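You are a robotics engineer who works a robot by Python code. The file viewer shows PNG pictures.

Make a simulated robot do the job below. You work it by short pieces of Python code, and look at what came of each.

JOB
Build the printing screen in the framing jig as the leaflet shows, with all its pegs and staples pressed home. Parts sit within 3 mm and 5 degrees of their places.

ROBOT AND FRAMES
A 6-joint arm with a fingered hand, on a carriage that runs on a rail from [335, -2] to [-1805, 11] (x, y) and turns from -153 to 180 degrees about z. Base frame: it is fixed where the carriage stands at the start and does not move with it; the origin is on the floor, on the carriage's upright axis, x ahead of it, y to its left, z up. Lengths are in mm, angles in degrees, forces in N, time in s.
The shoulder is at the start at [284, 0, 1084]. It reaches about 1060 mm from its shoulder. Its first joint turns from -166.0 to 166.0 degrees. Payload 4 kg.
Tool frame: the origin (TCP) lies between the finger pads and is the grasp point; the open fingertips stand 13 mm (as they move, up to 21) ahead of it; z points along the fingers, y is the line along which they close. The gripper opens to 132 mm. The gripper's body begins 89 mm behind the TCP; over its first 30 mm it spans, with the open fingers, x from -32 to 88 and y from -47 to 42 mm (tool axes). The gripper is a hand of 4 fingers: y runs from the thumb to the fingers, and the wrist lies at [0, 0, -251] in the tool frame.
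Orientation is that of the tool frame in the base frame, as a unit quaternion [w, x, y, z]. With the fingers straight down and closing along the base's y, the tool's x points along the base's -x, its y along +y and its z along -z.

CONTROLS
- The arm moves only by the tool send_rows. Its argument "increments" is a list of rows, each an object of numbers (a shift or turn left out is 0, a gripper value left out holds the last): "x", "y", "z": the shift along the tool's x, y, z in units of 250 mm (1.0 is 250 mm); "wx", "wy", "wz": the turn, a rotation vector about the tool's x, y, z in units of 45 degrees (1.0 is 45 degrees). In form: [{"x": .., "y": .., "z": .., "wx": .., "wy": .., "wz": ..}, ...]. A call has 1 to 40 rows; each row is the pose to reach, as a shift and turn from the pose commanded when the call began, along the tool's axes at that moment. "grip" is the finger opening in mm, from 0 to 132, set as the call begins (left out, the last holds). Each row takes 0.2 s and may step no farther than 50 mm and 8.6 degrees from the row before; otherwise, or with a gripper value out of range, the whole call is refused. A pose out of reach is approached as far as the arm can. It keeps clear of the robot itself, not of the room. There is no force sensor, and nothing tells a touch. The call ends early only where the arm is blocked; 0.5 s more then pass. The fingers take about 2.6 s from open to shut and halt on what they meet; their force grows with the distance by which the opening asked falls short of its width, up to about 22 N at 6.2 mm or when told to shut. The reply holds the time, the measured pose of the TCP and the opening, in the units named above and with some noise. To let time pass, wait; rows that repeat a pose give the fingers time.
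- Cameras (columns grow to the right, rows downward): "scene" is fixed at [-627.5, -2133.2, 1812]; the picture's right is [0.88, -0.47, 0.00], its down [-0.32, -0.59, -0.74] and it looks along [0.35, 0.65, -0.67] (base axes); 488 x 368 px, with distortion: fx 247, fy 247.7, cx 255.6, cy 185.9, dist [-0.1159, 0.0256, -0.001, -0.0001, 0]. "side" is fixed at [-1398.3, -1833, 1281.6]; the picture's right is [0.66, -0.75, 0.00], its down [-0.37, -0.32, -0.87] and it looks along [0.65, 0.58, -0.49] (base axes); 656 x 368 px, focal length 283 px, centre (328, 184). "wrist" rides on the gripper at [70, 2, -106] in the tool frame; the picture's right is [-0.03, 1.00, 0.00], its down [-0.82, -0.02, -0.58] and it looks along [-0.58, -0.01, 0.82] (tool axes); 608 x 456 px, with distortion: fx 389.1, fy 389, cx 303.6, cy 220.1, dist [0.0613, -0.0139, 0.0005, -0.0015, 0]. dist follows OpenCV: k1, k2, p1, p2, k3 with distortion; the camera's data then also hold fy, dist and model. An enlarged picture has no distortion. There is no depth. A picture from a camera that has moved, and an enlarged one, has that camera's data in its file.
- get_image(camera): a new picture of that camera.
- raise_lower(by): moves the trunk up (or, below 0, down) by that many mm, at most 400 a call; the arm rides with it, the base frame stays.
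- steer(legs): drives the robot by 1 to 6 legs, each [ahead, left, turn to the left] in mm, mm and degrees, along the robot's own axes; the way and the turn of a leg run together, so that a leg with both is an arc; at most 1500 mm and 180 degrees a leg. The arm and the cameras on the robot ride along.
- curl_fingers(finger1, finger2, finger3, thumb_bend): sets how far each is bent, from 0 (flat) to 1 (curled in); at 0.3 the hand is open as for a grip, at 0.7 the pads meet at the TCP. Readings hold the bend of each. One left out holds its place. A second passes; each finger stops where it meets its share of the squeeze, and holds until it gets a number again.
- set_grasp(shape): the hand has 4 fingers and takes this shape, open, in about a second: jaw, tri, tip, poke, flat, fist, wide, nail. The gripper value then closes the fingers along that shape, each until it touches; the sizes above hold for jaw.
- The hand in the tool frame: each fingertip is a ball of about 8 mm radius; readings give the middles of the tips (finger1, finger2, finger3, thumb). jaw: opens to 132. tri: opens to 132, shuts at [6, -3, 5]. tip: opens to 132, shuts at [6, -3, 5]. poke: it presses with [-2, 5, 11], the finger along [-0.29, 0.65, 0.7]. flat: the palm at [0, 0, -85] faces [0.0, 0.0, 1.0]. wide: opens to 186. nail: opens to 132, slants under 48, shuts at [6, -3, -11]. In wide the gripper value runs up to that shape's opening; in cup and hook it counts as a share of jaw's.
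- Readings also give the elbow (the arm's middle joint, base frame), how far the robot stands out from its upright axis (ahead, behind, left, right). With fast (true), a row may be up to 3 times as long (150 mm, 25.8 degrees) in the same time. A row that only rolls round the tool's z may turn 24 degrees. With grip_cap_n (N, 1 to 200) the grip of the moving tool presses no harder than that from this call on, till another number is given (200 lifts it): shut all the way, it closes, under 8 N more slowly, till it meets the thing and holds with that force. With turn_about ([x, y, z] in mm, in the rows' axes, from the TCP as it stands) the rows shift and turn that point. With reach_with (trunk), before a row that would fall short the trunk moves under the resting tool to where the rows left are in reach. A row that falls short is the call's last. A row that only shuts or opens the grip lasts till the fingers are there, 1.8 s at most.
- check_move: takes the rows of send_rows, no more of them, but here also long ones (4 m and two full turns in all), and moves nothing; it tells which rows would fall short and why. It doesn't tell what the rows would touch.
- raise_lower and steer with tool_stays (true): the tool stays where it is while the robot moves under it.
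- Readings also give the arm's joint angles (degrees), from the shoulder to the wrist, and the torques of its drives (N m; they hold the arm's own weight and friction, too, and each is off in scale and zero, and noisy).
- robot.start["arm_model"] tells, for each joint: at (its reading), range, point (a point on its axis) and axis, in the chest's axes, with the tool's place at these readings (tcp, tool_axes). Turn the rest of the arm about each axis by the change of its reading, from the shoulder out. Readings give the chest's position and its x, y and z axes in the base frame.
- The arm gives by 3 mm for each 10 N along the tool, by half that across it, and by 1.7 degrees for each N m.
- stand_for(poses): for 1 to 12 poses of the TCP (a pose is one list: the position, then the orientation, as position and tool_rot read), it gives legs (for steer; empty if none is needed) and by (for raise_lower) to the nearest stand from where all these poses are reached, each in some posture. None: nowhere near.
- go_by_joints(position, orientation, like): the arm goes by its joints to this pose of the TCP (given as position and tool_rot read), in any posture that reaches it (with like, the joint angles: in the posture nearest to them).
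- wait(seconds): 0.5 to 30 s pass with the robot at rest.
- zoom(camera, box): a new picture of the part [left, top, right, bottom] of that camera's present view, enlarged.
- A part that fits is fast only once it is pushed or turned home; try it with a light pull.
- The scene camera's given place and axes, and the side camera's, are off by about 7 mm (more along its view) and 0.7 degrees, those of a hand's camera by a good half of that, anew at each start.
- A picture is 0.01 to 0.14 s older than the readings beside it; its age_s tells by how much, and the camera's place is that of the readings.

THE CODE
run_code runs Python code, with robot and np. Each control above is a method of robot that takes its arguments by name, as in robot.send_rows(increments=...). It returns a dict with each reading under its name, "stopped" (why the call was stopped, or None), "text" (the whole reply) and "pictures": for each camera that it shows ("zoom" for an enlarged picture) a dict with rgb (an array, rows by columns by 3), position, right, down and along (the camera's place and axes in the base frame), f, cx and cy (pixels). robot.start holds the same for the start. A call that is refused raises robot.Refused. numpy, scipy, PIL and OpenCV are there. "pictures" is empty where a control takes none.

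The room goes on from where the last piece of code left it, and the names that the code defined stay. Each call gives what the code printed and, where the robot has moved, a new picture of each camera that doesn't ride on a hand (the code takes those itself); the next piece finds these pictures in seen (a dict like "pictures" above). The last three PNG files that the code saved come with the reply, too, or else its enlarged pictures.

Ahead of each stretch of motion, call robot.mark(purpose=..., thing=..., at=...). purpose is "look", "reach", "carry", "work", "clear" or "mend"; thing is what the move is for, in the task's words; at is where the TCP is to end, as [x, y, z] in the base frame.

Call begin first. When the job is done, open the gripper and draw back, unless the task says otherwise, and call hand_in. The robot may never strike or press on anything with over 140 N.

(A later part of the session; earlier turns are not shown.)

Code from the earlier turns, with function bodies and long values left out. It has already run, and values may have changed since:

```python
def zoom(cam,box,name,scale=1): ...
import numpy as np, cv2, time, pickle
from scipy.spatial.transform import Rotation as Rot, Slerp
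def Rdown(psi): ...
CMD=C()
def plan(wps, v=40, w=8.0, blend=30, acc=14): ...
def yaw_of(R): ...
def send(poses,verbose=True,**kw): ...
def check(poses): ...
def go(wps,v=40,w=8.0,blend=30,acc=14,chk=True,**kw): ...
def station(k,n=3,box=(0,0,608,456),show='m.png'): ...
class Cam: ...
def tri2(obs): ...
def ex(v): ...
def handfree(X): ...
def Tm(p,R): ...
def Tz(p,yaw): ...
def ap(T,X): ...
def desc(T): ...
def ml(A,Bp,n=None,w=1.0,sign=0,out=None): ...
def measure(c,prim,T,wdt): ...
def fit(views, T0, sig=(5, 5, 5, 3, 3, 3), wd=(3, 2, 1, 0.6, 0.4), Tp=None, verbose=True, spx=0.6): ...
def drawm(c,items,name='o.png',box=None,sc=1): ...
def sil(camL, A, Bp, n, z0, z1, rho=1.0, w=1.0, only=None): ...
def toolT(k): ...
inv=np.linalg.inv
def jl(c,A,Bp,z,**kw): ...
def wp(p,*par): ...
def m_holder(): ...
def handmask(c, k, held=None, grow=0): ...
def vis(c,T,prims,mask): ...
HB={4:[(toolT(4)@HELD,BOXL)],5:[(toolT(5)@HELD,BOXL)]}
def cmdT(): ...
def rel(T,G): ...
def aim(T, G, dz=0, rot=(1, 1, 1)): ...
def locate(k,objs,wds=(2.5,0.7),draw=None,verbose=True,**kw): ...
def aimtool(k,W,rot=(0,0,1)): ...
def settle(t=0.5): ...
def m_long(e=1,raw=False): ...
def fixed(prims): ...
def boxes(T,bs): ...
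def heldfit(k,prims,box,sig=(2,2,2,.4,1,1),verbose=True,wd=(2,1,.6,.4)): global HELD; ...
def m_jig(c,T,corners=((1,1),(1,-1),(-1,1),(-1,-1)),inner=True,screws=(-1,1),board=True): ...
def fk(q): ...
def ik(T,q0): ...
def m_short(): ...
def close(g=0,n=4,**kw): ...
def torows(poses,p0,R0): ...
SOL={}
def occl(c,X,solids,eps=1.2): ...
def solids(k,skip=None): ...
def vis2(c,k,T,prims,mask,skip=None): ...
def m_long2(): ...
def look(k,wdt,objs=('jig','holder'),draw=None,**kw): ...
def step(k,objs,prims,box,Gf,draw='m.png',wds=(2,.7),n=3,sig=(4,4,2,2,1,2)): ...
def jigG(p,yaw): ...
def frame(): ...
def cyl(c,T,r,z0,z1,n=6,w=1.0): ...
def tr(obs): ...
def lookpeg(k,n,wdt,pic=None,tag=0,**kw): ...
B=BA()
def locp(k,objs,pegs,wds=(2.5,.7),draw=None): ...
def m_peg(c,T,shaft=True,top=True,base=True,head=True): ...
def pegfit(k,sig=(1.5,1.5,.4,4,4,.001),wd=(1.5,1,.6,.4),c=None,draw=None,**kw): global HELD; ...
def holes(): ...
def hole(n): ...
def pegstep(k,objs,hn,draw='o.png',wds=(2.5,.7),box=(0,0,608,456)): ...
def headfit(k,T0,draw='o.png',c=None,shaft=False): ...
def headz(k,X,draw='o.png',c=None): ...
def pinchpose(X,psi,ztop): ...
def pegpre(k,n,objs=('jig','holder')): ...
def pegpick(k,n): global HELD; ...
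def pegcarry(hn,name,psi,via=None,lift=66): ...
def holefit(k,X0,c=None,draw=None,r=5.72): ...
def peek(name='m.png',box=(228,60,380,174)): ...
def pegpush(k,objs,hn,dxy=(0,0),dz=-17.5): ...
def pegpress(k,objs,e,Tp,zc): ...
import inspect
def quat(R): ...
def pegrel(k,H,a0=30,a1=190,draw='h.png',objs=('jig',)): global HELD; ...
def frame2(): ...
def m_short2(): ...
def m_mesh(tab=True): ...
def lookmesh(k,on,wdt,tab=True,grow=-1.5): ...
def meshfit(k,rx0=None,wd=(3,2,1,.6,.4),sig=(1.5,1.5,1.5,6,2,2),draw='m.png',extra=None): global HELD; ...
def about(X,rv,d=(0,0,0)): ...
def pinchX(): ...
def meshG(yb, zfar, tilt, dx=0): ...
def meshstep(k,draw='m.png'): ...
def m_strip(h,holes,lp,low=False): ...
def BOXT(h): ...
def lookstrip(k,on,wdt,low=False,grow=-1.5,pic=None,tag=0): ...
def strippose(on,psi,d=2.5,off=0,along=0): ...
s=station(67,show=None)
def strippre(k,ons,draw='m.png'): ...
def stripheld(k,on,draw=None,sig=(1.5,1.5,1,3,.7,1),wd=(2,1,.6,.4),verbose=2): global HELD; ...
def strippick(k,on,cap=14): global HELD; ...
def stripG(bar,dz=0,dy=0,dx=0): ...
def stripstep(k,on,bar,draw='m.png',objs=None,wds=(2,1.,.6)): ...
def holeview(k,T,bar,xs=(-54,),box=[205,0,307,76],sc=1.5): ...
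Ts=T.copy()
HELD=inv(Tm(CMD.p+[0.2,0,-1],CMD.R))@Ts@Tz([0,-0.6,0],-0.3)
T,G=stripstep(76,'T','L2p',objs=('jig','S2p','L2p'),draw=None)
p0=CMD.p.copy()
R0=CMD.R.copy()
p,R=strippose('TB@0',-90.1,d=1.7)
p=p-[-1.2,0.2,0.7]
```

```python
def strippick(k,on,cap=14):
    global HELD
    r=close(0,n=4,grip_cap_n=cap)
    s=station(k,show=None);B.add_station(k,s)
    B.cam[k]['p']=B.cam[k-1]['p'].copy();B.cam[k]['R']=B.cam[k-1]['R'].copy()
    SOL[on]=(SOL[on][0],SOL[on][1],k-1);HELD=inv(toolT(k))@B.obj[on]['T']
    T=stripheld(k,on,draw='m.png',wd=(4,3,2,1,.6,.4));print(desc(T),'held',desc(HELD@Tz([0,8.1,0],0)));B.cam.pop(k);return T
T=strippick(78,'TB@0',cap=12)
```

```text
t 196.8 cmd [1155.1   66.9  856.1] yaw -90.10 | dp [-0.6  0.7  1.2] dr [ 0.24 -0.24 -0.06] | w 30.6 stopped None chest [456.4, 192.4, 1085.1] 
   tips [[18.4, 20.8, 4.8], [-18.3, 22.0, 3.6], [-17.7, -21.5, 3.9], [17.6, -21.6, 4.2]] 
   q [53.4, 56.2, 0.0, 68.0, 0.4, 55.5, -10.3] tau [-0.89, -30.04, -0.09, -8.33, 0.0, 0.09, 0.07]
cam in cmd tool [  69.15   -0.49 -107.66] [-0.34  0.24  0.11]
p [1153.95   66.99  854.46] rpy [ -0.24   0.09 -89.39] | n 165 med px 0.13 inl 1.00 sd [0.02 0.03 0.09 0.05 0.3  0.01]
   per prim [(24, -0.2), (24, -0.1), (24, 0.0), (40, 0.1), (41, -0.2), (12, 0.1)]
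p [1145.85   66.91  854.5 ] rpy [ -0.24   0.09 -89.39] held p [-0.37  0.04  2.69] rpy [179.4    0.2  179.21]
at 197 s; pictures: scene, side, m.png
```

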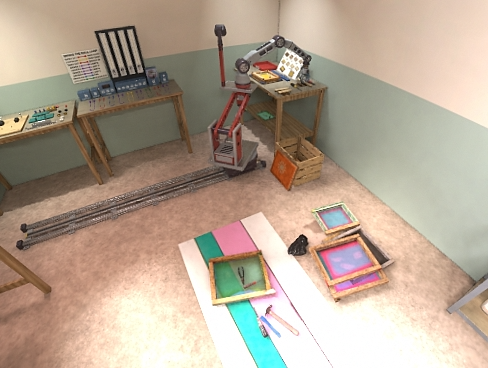

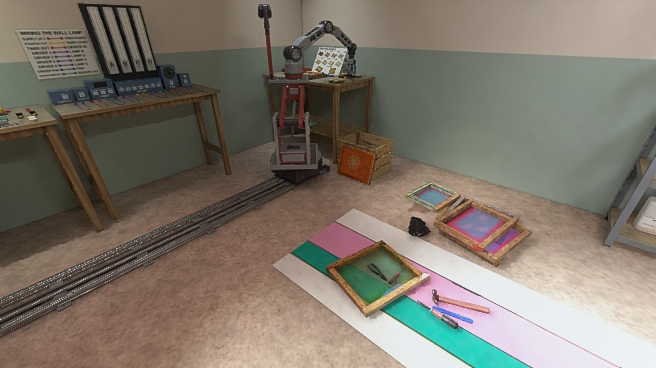

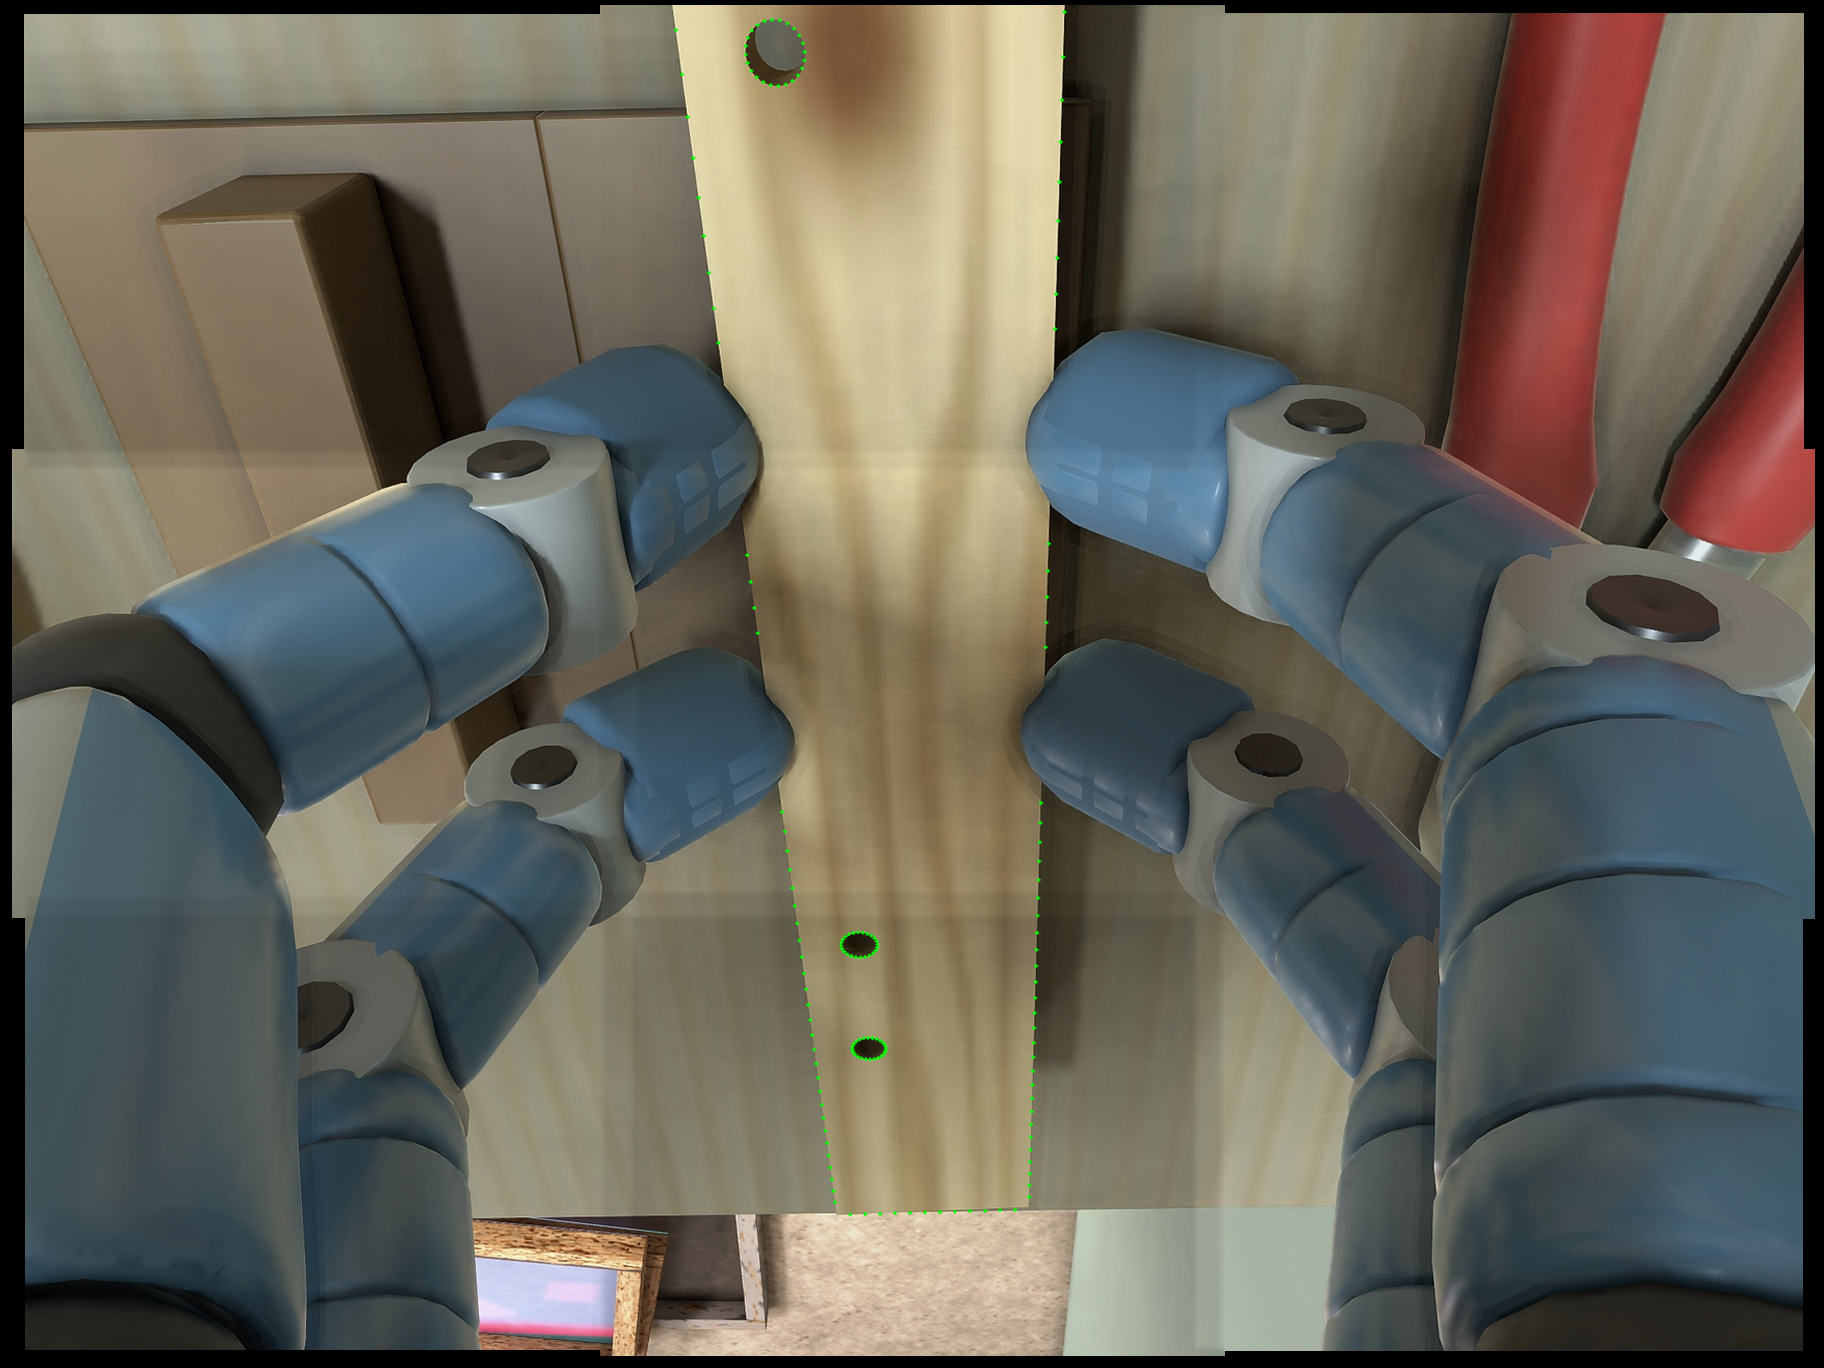

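```python
G=stripG('L1p',dz=20.5,dy=2.0);W=G@inv(HELD);p1,R1=W[:3,3]-[-0.3,0.3,0.6],W[:3,:3]
print(desc(W))
robot.mark(purpose='carry',thing='second long strip',at=list((p1-[0,0,20]).round(1)))
wps=[(CMD.p+[0,0,45],CMD.R),([1075,140,935],Rdown(-58)),([985,290,938],Rdown(15)),(p1+[0,0,35],R1),(p1,R1)]
pl=plan(wps,v=[16,34,34,34,10],blend=30);print(len(pl))
e=np.array([[ap(Tm(p,R)@HELD,X) for X in ([119,-8,-25],[119,24,-25],[-119,-8,-25],[-119,24,-25])] for p,R in pl]).reshape(-1,3)
m_=(e[:,1]>215);print('leaflet clearance',(1131.8+0.58*(e[m_,2]-822)+0.02*(e[m_,1]-430)-e[m_,0]).min())
r=go(wps,v=[16,34,34,34,10],blend=30)
T,G=stripstep(79,'T','L1p',objs=('jig','S1p','L1p','holder'))
holeview(79,T,'L1p')
```

```text
p [963.9  438.44 896.06] rpy [179.4   -0.2  -91.14]
28
leaflet clearance 44.54220882539812
t 202.9 cmd [964.2 438.1 895.5] yaw 88.86 | dp [-1.7  0.2  1.7] dr [-0.21 -0.36 -0.15] | w 0.1 stopped None chest [456.3, 192.4, 1085.2] 
   tips [[18.4, 4.9, 4.8], [-17.2, 5.2, 5.4], [-18.1, -5.3, 5.3], [17.3, -4.8, 4.7]] 
   q [17.3, 36.6, 0.0, 101.4, -0.3, 42.3, -152.5] tau [-1.21, -22.4, 0.25, -6.99, -0.03, 0.04, 0.11]
cam in cmd tool [  69.66    2.16 -108.77] [0.28 0.17 0.22]
mount [1.92 2.44 1.91] [ 0.8  -0.19 -0.07]
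79 -rep [-0.44 -0.12 -0.76] [-0. -0.  0.] -read [ 1.42 -0.57 -0.13]  tool-cmd [-0.28 -0.41  1.61] [-0.18 -0.28 -0.21]
('jig', 79, 0) [(2, 0.9), (16, -1.7), (2, -1.3), (18, -0.2)]
('S1p', 79, 0) [(13, -0.1), (9, -0.3)]
('L1p', 79, 0) [(26, 0.2)]
('holder', 79, 0) [(17, -0.1), (32, 0.1), (3, -0.8)]
p [964.29 438.62 901.07] rpy [-0.49  5.03 88.08] | n 74 med px 0.83 inl 0.80 sd [0.05 0.08 0.2  0.09 0.45 0.05]
   per prim [(2, -0.2), (20, 0.3), (7, -1.1), (24, 0.8), (11, -0.3), (10, 0.1)]
off [-1.32 -0.43 28.1 ] deg [-5.05 -0.4  -1.56] held p [-0.87 -0.33 -4.01] rpy [ 179.2    -4.65 -179.41]
at 203 s; pictures: scene, side, m.png, b.png
```

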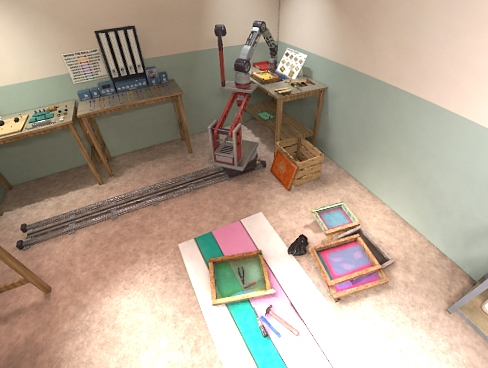

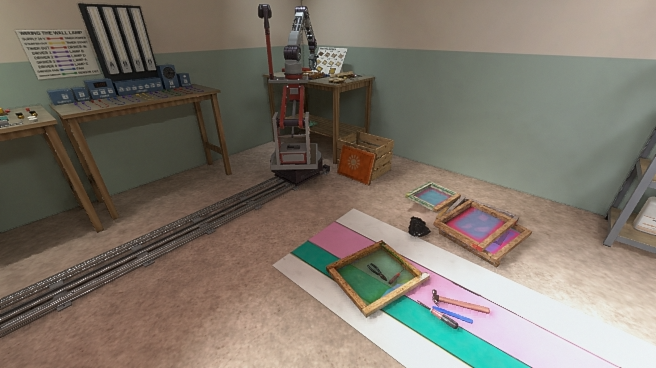

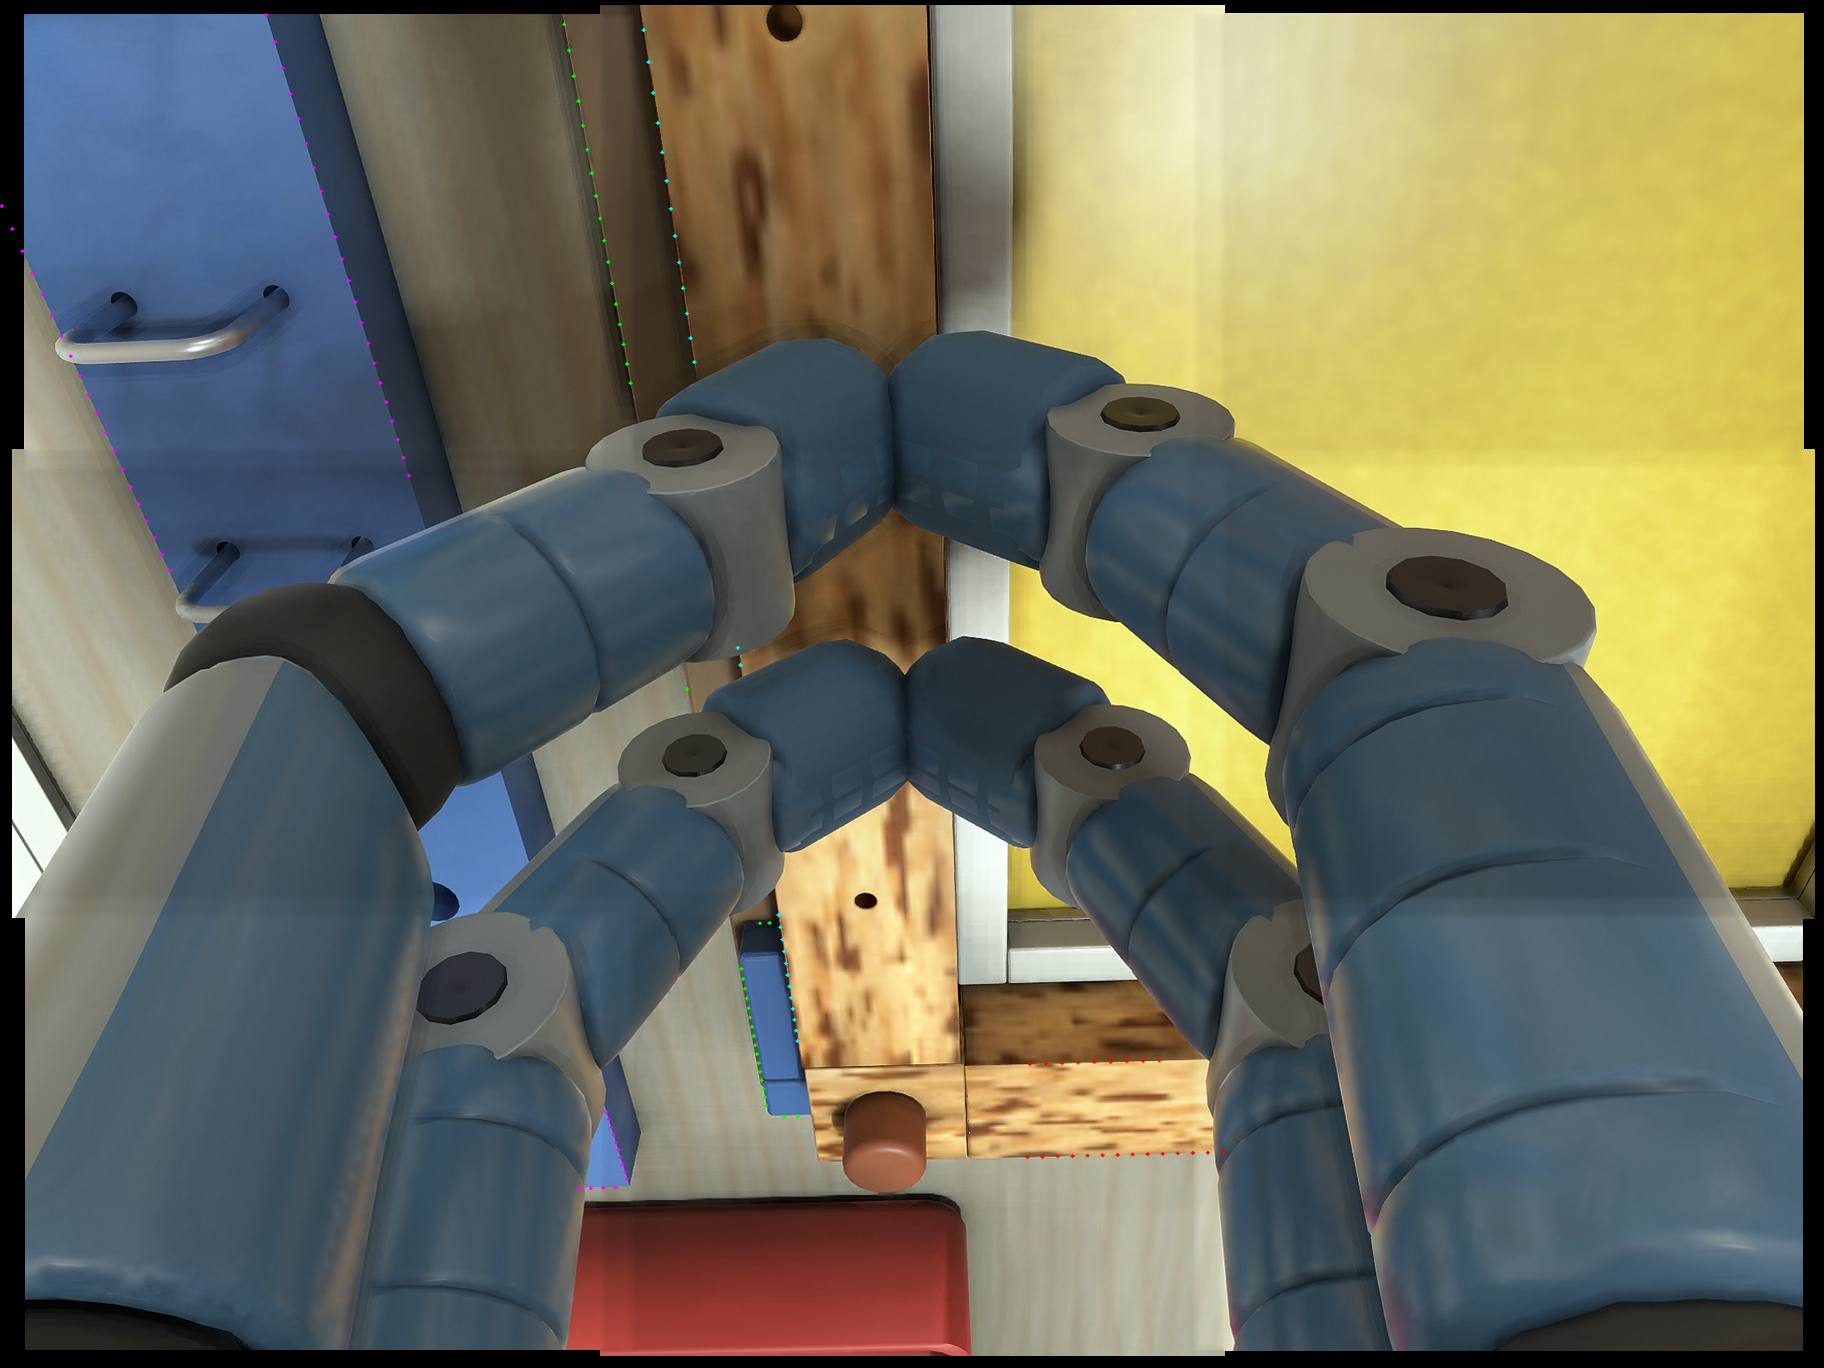

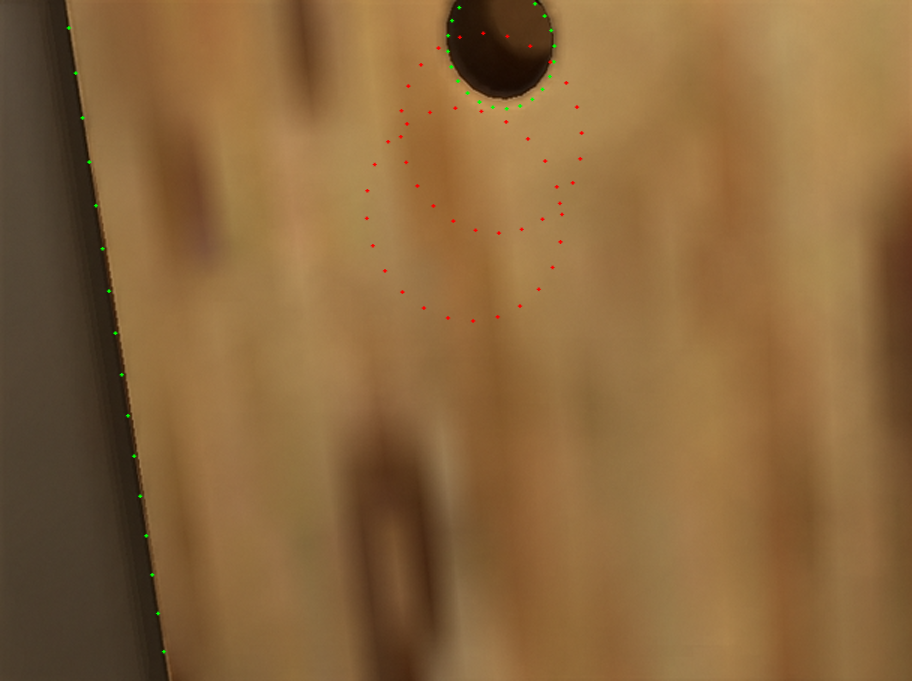

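```python
for key in list(B.eo):
    if key[1]==79: B.eo.pop(key)
HB.pop(79,None)
pz2=zoom('scene',[243,58,315,98],'b.png',scale=2.5)
pz=zoom('side',[295,60,370,100],'a.png',scale=2.2)
```

```text
at 203 s; pictures: b.png, a.png
```

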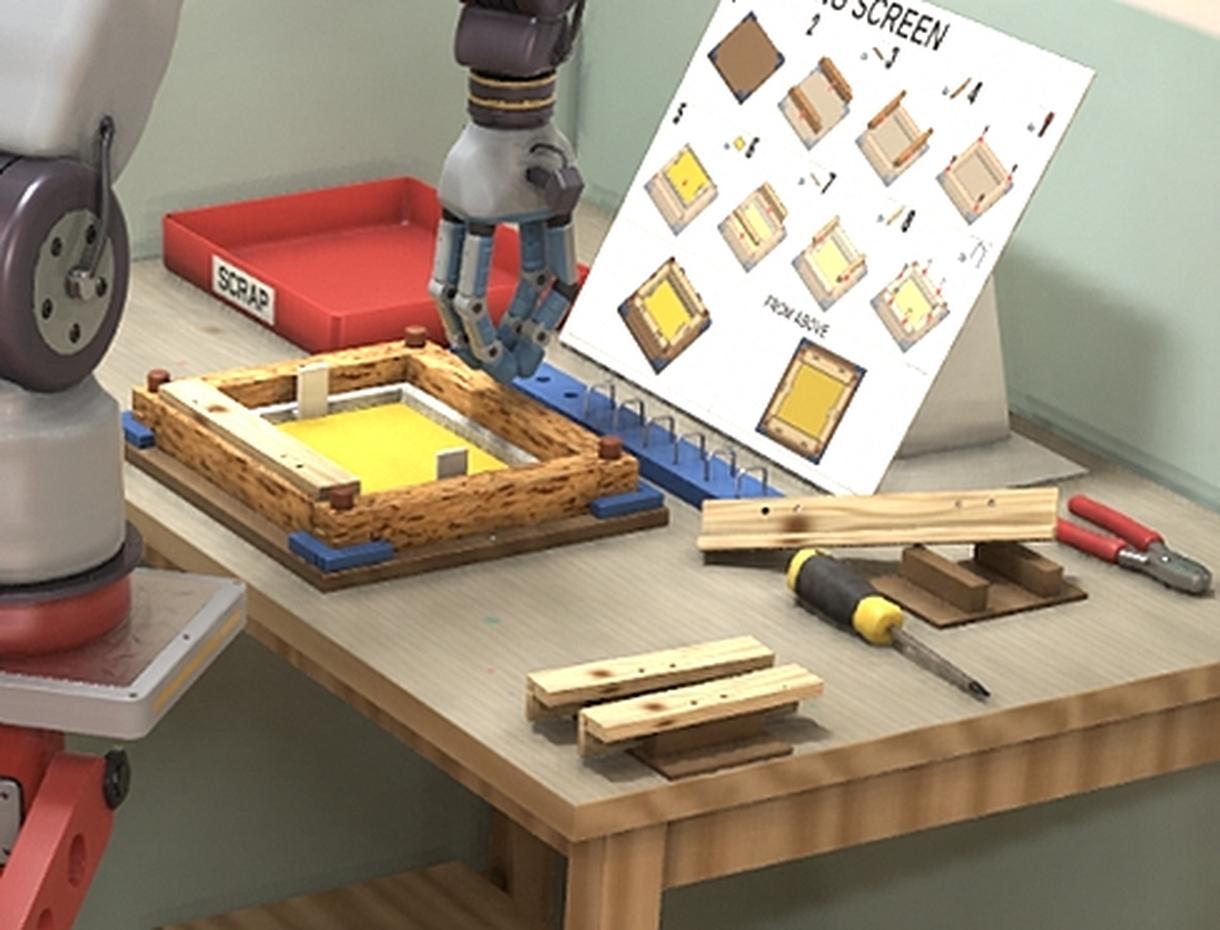

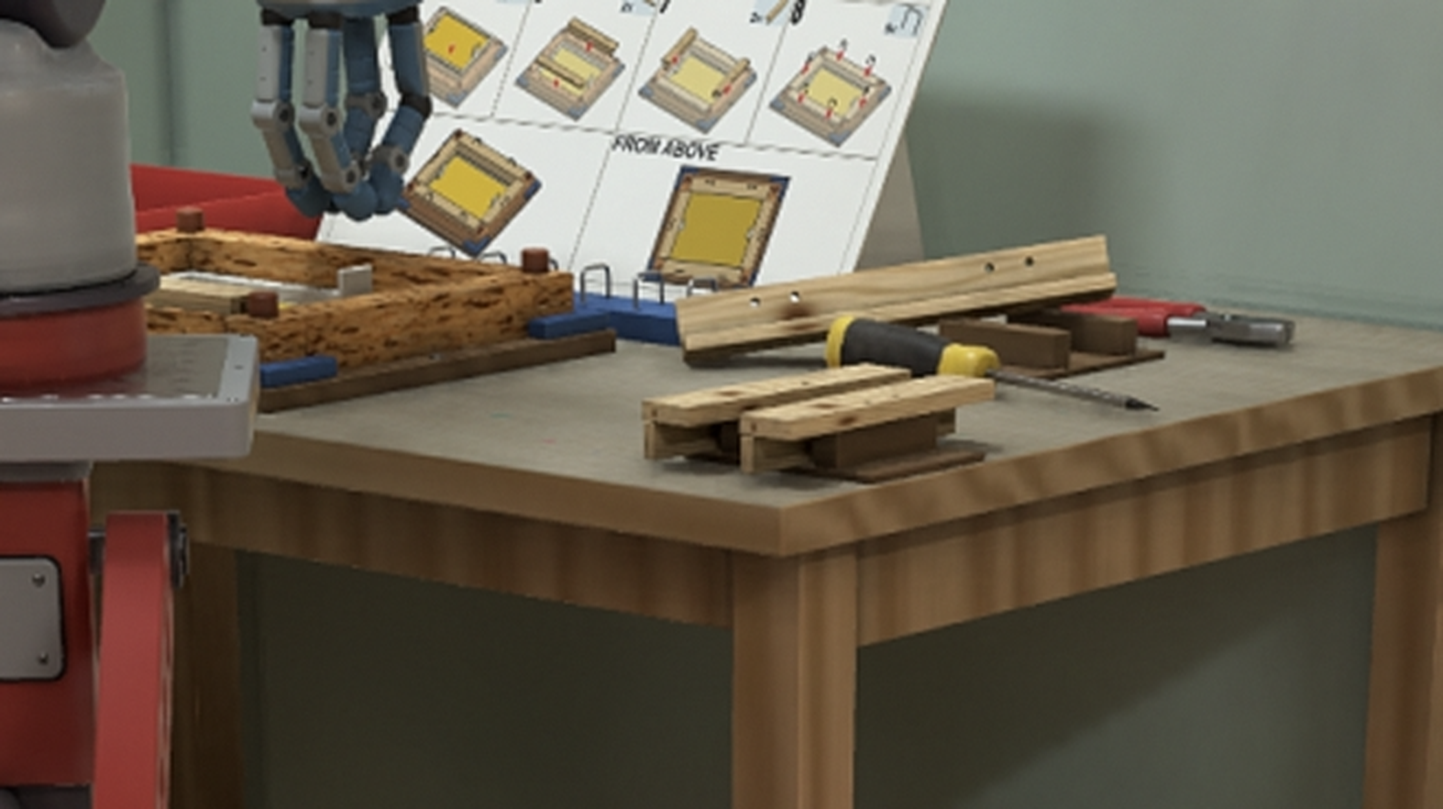

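```python
cs=Cam(pz2);cd=Cam(pz)
def tri_fix(a,b): return tri2([(cs,(a[0]/2.5,a[1]/2.5)),(cd,(b[0]/2.2,b[1]/2.2))])
pg,e_=tri_fix((610,440),(535,251));print('peg',pg,e_)
bias=pg-np.array([972.4,304.2,875.8])
X1,e_=tri_fix((823,680),(994,380));print('short strip corner',X1-bias,e_)
for nm,a,b in (('top NW',(703,502),(677,301)),('top SE',(1059,490),(1104,237)),('bot NW',(699,551),(685,351)),('bot SE',(1055,539),(1114,288))):
    X,e_=tri_fix(a,b);print(nm,(X-bias).round(1),np.round(e_,1))
c=B.C(77)
print('block A top',[c.onz(u,844.9).round(1) for u in ((160,220),(298,214),(381,822))])
print('block A foot',[c.onz(u,825.9).round(1) for u in ((240,176),(370,173))])
print('plates',[c.onz(u,825.9).round(1) for u in ((30,125),(540,114),(1088,100),(1052,754),(640,760),(330,768))])
c=B.C(68);print('plates68',[c.onz(u,825.9).round(1) for u in ((553,119),(1105,98),(1078,757))],'block B',c.onz((1350,150),825.9),c.onz((1350,150),844.9))
```

```text
peg [1065.24  419.36  831.32] [2.9263549993046416, 4.173851716381156]
short strip corner [ 876.41 -107.38  858.39] [2.2859238634741783, 3.2408773431051325]
top NW [998.1 218.2 854. ] [2.8 4. ]
top SE [1183.5   54.2  882.7] [1.9 2.6]
bot NW [983.  197.9 829.7] [2.1 3. ]
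bot SE [1169.2   34.6  858.2] [1.5 2.1]
block A top [array([1082.8,  107. ,  844.9]), array([1096.5,  107.2,  844.9]), array([1082.1,   28.5,  844.9])]
block A foot [array([1081.7,  107.2,  825.9]), array([1096.2,  107. ,  825.9])]
plates [array([1060.7,  113. ,  825.9]), array([1116.3,  112.5,  825.9]), array([1175.5,  112.1,  825.9]), array([1175.1,   22.1,  825.9]), array([1112.8,   22.9,  825.9]), array([1065.5,   22.8,  825.9])]
plates68 [array([1056.3,  112.6,  825.9]), array([1115.7,  112.5,  825.9]), array([1116.7,   22. ,  825.9])] block B [1142.72  106.27  825.9 ] [1136.18  110.12  844.9 ]
at 203 s; pictures: none, as the robot has not moved
```

```python
robot.mark(purpose='mend',thing='second long strip',at=[1119,94,872])
wps=[([966,428,940],Rdown(75)),([1020,300,955],Rdown(-30)),([1075,175,958],Rdown(-135)),([1119,94,945],Rdown(-221))]
pl=plan(wps,v=[20,36,36,30],w=14,blend=30);print(len(pl),check(pl))
r=go(wps,v=[20,36,36,30],w=14,blend=30,grip=32,fast=True)
s=station(80);B.add_station(80,s)
```

```text
25 would fall short: row 22, 23, 24, 25 (row 22: joint 6 at its end (1 is at the shoulder); short by 5.0 mm and 89.0 degrees; another posture of the arm reaches the last pose; with reach_with the robot looks for a place from which the rows are in reach)
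fingertips at the last pose, as now bent (base frame): [[1128.0, 78.0, 941.0], [1100.0, 102.0, 941.0], [1107.0, 110.0, 941.0], [1134.0, 86.0, 941.0]]
would fall short: row 22, 23, 24, 25 (row 22: joint 6 at its end (1 is at the shoulder); short by 5.0 mm and 89.0 degrees; another posture of the arm reaches the last pose; with reach_with the robot looks for a place from which the rows are in reach)
fingertips at the last pose, as now bent (base frame): [[1128.0, 78.0, 941.0], [1100.0, 102.0, 941.0], [1107.0, 110.0, 941.0], [1134.0, 86.0, 941.0]]
Traceback (most recent call last):
  File "code138", line 4, in <module>
    r=go(wps,v=[20,36,36,30],w=14,blend=30,grip=32,fast=True)
RuntimeError: reach
at 203 s; pictures: scene, side
```

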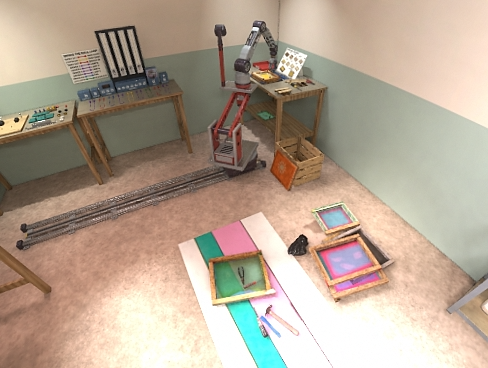

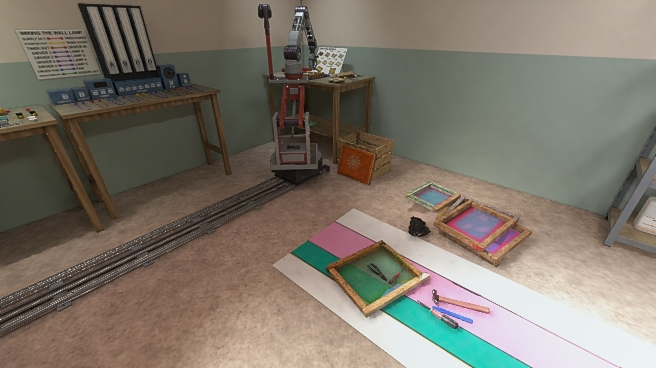

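```python
print([(p.round(0).tolist(),round(yaw_of(R))) for p,R in pl])
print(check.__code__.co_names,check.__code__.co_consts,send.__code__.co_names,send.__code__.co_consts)
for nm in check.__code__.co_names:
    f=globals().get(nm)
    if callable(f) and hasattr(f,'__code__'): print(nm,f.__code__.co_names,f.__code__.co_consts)
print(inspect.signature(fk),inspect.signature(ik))
print(check(pl[:21]));print(check(pl[:22]))
```

```text
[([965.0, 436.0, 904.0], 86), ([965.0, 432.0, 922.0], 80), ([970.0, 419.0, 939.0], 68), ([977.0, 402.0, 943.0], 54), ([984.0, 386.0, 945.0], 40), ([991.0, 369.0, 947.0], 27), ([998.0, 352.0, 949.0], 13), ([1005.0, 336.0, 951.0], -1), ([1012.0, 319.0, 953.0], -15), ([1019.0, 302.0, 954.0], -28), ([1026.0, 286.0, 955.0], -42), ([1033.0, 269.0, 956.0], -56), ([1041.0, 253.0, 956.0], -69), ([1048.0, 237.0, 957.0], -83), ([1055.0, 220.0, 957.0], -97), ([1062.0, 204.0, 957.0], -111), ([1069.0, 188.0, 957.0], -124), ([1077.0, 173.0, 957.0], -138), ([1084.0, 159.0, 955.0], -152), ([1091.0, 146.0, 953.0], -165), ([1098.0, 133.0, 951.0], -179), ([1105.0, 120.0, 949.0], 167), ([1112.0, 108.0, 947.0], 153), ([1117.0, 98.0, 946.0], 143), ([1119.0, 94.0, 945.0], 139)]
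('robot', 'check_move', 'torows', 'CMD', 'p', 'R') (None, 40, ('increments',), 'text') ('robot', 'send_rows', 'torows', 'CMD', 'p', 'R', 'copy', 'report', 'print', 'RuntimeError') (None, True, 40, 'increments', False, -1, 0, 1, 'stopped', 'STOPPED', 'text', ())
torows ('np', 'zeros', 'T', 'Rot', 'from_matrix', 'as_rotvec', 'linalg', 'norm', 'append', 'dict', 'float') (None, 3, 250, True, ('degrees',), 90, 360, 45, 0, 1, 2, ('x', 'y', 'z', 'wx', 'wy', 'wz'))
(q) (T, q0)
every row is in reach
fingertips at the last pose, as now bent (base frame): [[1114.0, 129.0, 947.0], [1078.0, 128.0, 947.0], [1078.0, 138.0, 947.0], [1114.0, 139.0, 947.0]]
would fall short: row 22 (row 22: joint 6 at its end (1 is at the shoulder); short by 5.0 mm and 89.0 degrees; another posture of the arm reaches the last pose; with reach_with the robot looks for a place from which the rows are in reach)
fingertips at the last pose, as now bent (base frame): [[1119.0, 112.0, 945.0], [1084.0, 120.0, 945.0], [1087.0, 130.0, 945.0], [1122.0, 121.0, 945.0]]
at 203 s; pictures: scene, side
```

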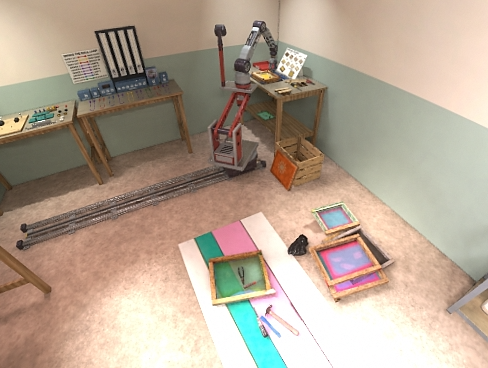

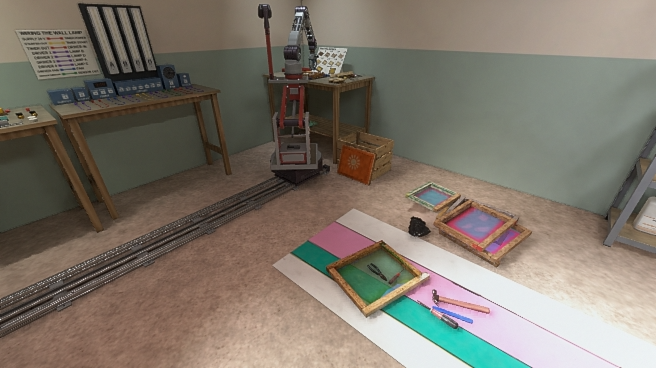

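```python
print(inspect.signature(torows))
torows_old=torows
def torows(poses,p0,R0):
    out=[];prev=np.zeros(3)
    for p,R in poses:
        d=R0.T@(np.array(p,float)-p0)/250;rv=Rot.from_matrix(R0.T@R).as_rotvec(degrees=True);n=np.linalg.norm(rv)
        if n>1e-6:
            alt=rv*(n-360)/n
            if np.linalg.norm(alt-prev)<np.linalg.norm(rv-prev): rv=alt
        prev=rv;out.append(dict(x=float(d[0]),y=float(d[1]),z=float(d[2]),wx=float(rv[0]/45),wy=float(rv[1]/45),wz=float(rv[2]/45)))
    return out
sig_=list(inspect.signature(torows_old).parameters)
a_=torows_old(pl[:20],CMD.p,CMD.R) if sig_[0].startswith('pos') else torows_old(CMD.p,CMD.R,pl[:20])
b_=torows(pl[:20],CMD.p,CMD.R);print(max(abs(x[k]-y[k]) for x,y in zip(a_,b_) for k in x))
if not sig_[0].startswith('pos'):
    _t=torows
    def torows(p0,R0,poses): return _t(poses,p0,R0)
print(check(pl))
r=go(wps,v=[20,36,36,30],w=14,blend=30,grip=32,fast=True)
s=station(80);B.add_station(80,s)
```

```text
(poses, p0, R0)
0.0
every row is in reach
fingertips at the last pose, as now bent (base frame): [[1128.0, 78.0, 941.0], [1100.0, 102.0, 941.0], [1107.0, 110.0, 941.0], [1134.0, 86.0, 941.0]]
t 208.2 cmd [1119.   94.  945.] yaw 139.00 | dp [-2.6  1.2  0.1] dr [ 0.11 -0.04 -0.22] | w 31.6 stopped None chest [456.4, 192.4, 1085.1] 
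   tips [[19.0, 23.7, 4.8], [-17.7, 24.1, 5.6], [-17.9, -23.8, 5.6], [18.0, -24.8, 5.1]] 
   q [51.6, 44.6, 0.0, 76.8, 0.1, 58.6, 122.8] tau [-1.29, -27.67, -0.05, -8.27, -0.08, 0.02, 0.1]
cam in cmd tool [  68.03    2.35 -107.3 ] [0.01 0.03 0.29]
at 208 s; pictures: scene, side, m.png
```

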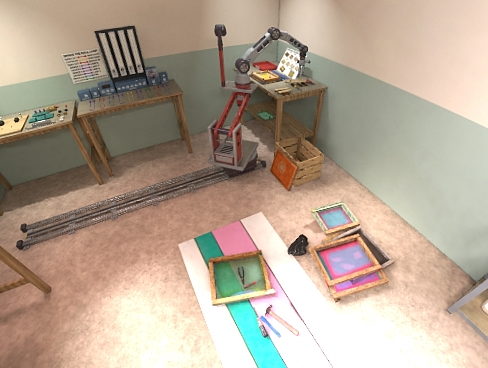

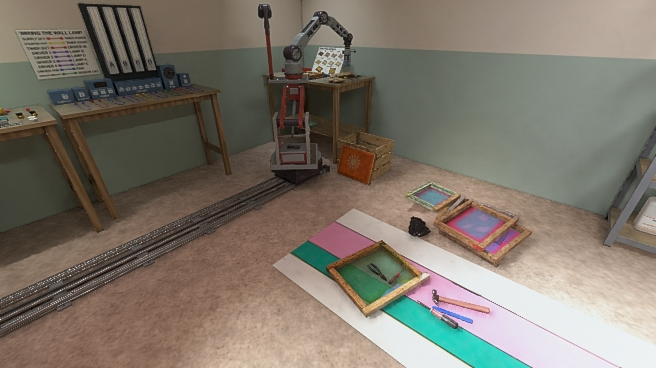

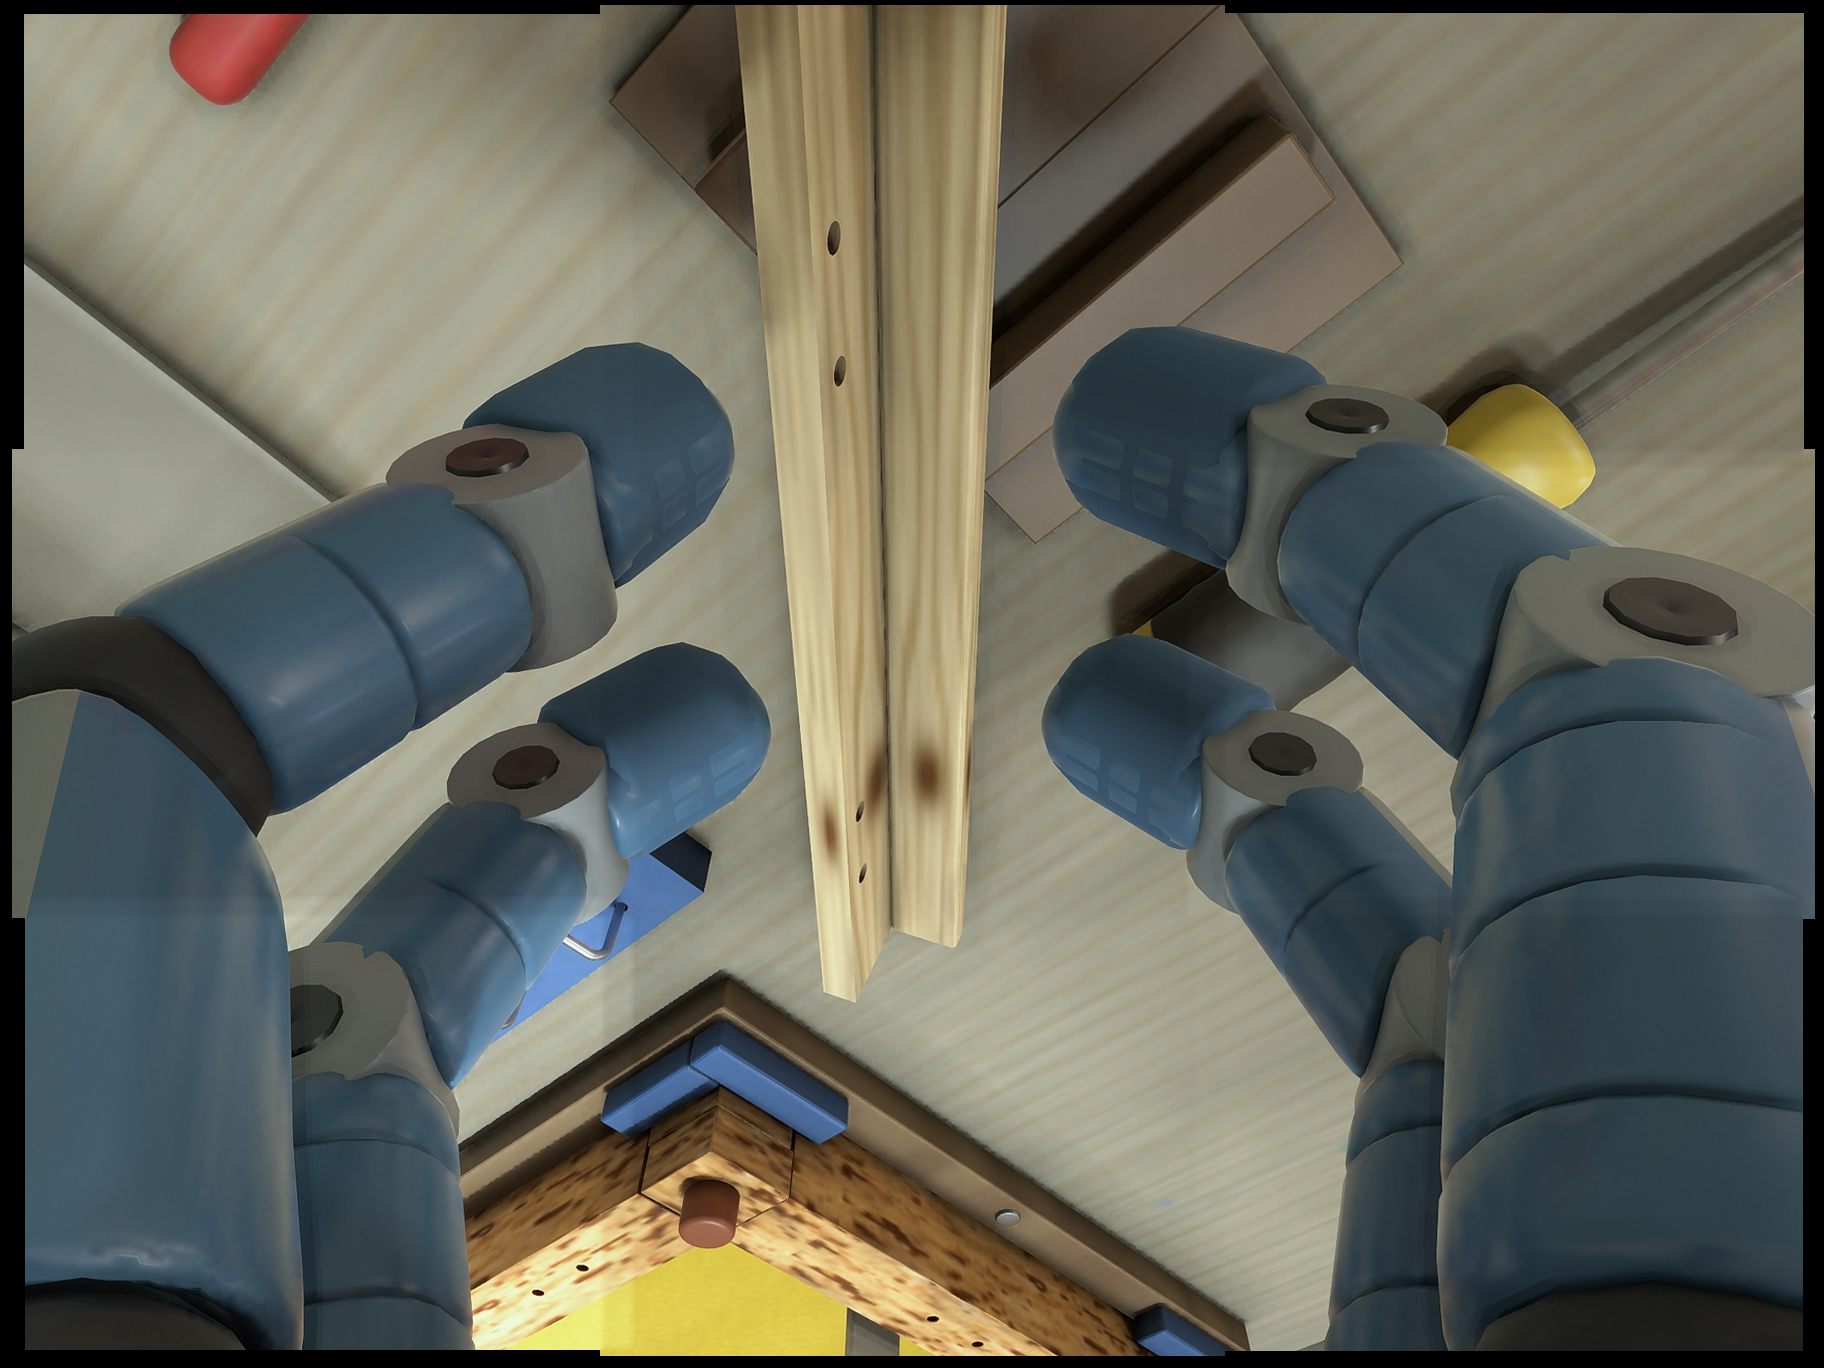

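```python
locate(80,('jig','L1p','S2p','holder'),wds=(3,1.5,.7),draw=None)
c=B.C(80)
from scipy.optimize import least_squares
obs=[((76,0,-9),(834,238)),((54,0,-9),(840,371)),((-54,0,-9),(860,812)),((-76,0,-9),(863,873)),((-119.1,-8,0),(823,991)),((-119.1,-8,-9),(856,1002)),((-119.1,16,-9),(891,928)),((-119.1,16,-25.5),(957,947))]
Xs=np.array([o[0] for o in obs],float);Us=np.array([o[1] for o in obs],float)
se=np.array([np.cos(np.radians(-41)),np.sin(np.radians(-41)),0]);R_=np.c_[se,[0,0,-1],np.cross(se,[0,0,-1])]
f=lambda x:(c.proj(ap(Tm(x[:3],ex(x[3:])@R_),Xs))-Us).ravel()
sol=least_squares(f,[1085,130,860,0,0,0]);TL=Tm(sol.x[:3],ex(sol.x[3:])@R_);print(sol.fun.round(1))
LY=dict(yi=16.,zb=-25.5)
def m_lying(yi=None,zb=None):
    yi=yi or LY['yi'];zb=zb or LY['zb']
    return [ml((-117,-8,0),(117,-8,0),n=70),ml((-117,-8,-9),(117,-8,-9),n=70),ml((-119.1,-8,-.5),(-119.1,-8,-8.5),n=6),ml((-119.1,-7,-9),(-119.1,15,-9),n=10)]+[dict(X=np.c_[x+2.45*np.cos(a),2.45*np.sin(a),-9+0*a],t=np.c_[-np.sin(a),np.cos(a),0*a],out=None,sign=0,w=1.) for x in (-76,-54,54,76) for a in [np.linspace(0,2*np.pi,17)[:-1]]]
print(ml((0,0,0),(1,0,0)).keys())
mk=handmask(c,80,None,grow=-3)
TL=fit([(c,vis(c,TL,m_lying(),mk))],TL,sig=(2,2,2,3,2,1),wd=(1,.6,.4),verbose=2)
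print(TL.round(3))
ex_pr=[ml((-117,16,-9),(117,16,-9),n=70),ml((-117,16,-25.5),(117,16,-25.5),n=70),ml((-117,24.2,-25.5),(117,24.2,-25.5),n=70),ml((-119.1,16,-9),(-119.1,16,-25.5),n=10)]
drawm(c,[(TL,m_lying()),(TL,ex_pr)],'a.png',box=(650,0,1150,1050),sc=1.6)
print('corners',ap(TL,[[-119,24.2,0],[-119,24.2,-25.5],[119,24.2,0],[119,24.2,-25.5],[48,-8,-4.5]]).round(1))
```

```text
mount [1.94 2.45 1.92] [ 0.8  -0.19 -0.07]
80 -rep [-0.32 -0.26 -0.04] [0.01 0.01 0.04] -read [ 0.7  -0.77  0.94]  tool-cmd [-1.9   0.43  1.04] [ 0.01 -0.02 -0.24]
('jig', 80, 0) [(16, 0.3), (16, -0.1), (4, 0.4), (4, 0.7), (9, 0.3), (9, -0.1), (14, 0.1), (4, 0.0), (3, 0.2), (19, -1.0)]
('L1p', 80, 0) [(24, 0.0), (24, 0.0), (19, 0.0), (26, 0.1), (4, -0.3)]
('S2p', 80, 0) [(24, 0.2), (24, 0.1), (40, -0.2), (31, 0.5), (9, -0.0), (5, -0.0)]
('holder', 80, 0) [(16, 0.1), (2, -0.8)]
[-0.5 -1.3  0.   1.   1.3  0.5  1.2  0.7  1.6 -1.3  0.5 -0.5  2.3  0.2 -6.4  1. ]
dict_keys(['X', 't', 'out', 'sign', 'w', 'mx', 'step'])
Traceback (most recent call last):
  File "code141", line 15, in <module>
    TL=fit([(c,vis(c,TL,m_lying(),mk))],TL,sig=(2,2,2,3,2,1),wd=(1,.6,.4),verbose=2)
KeyError: 'step'
at 208 s; pictures: none, as the robot has not moved
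```

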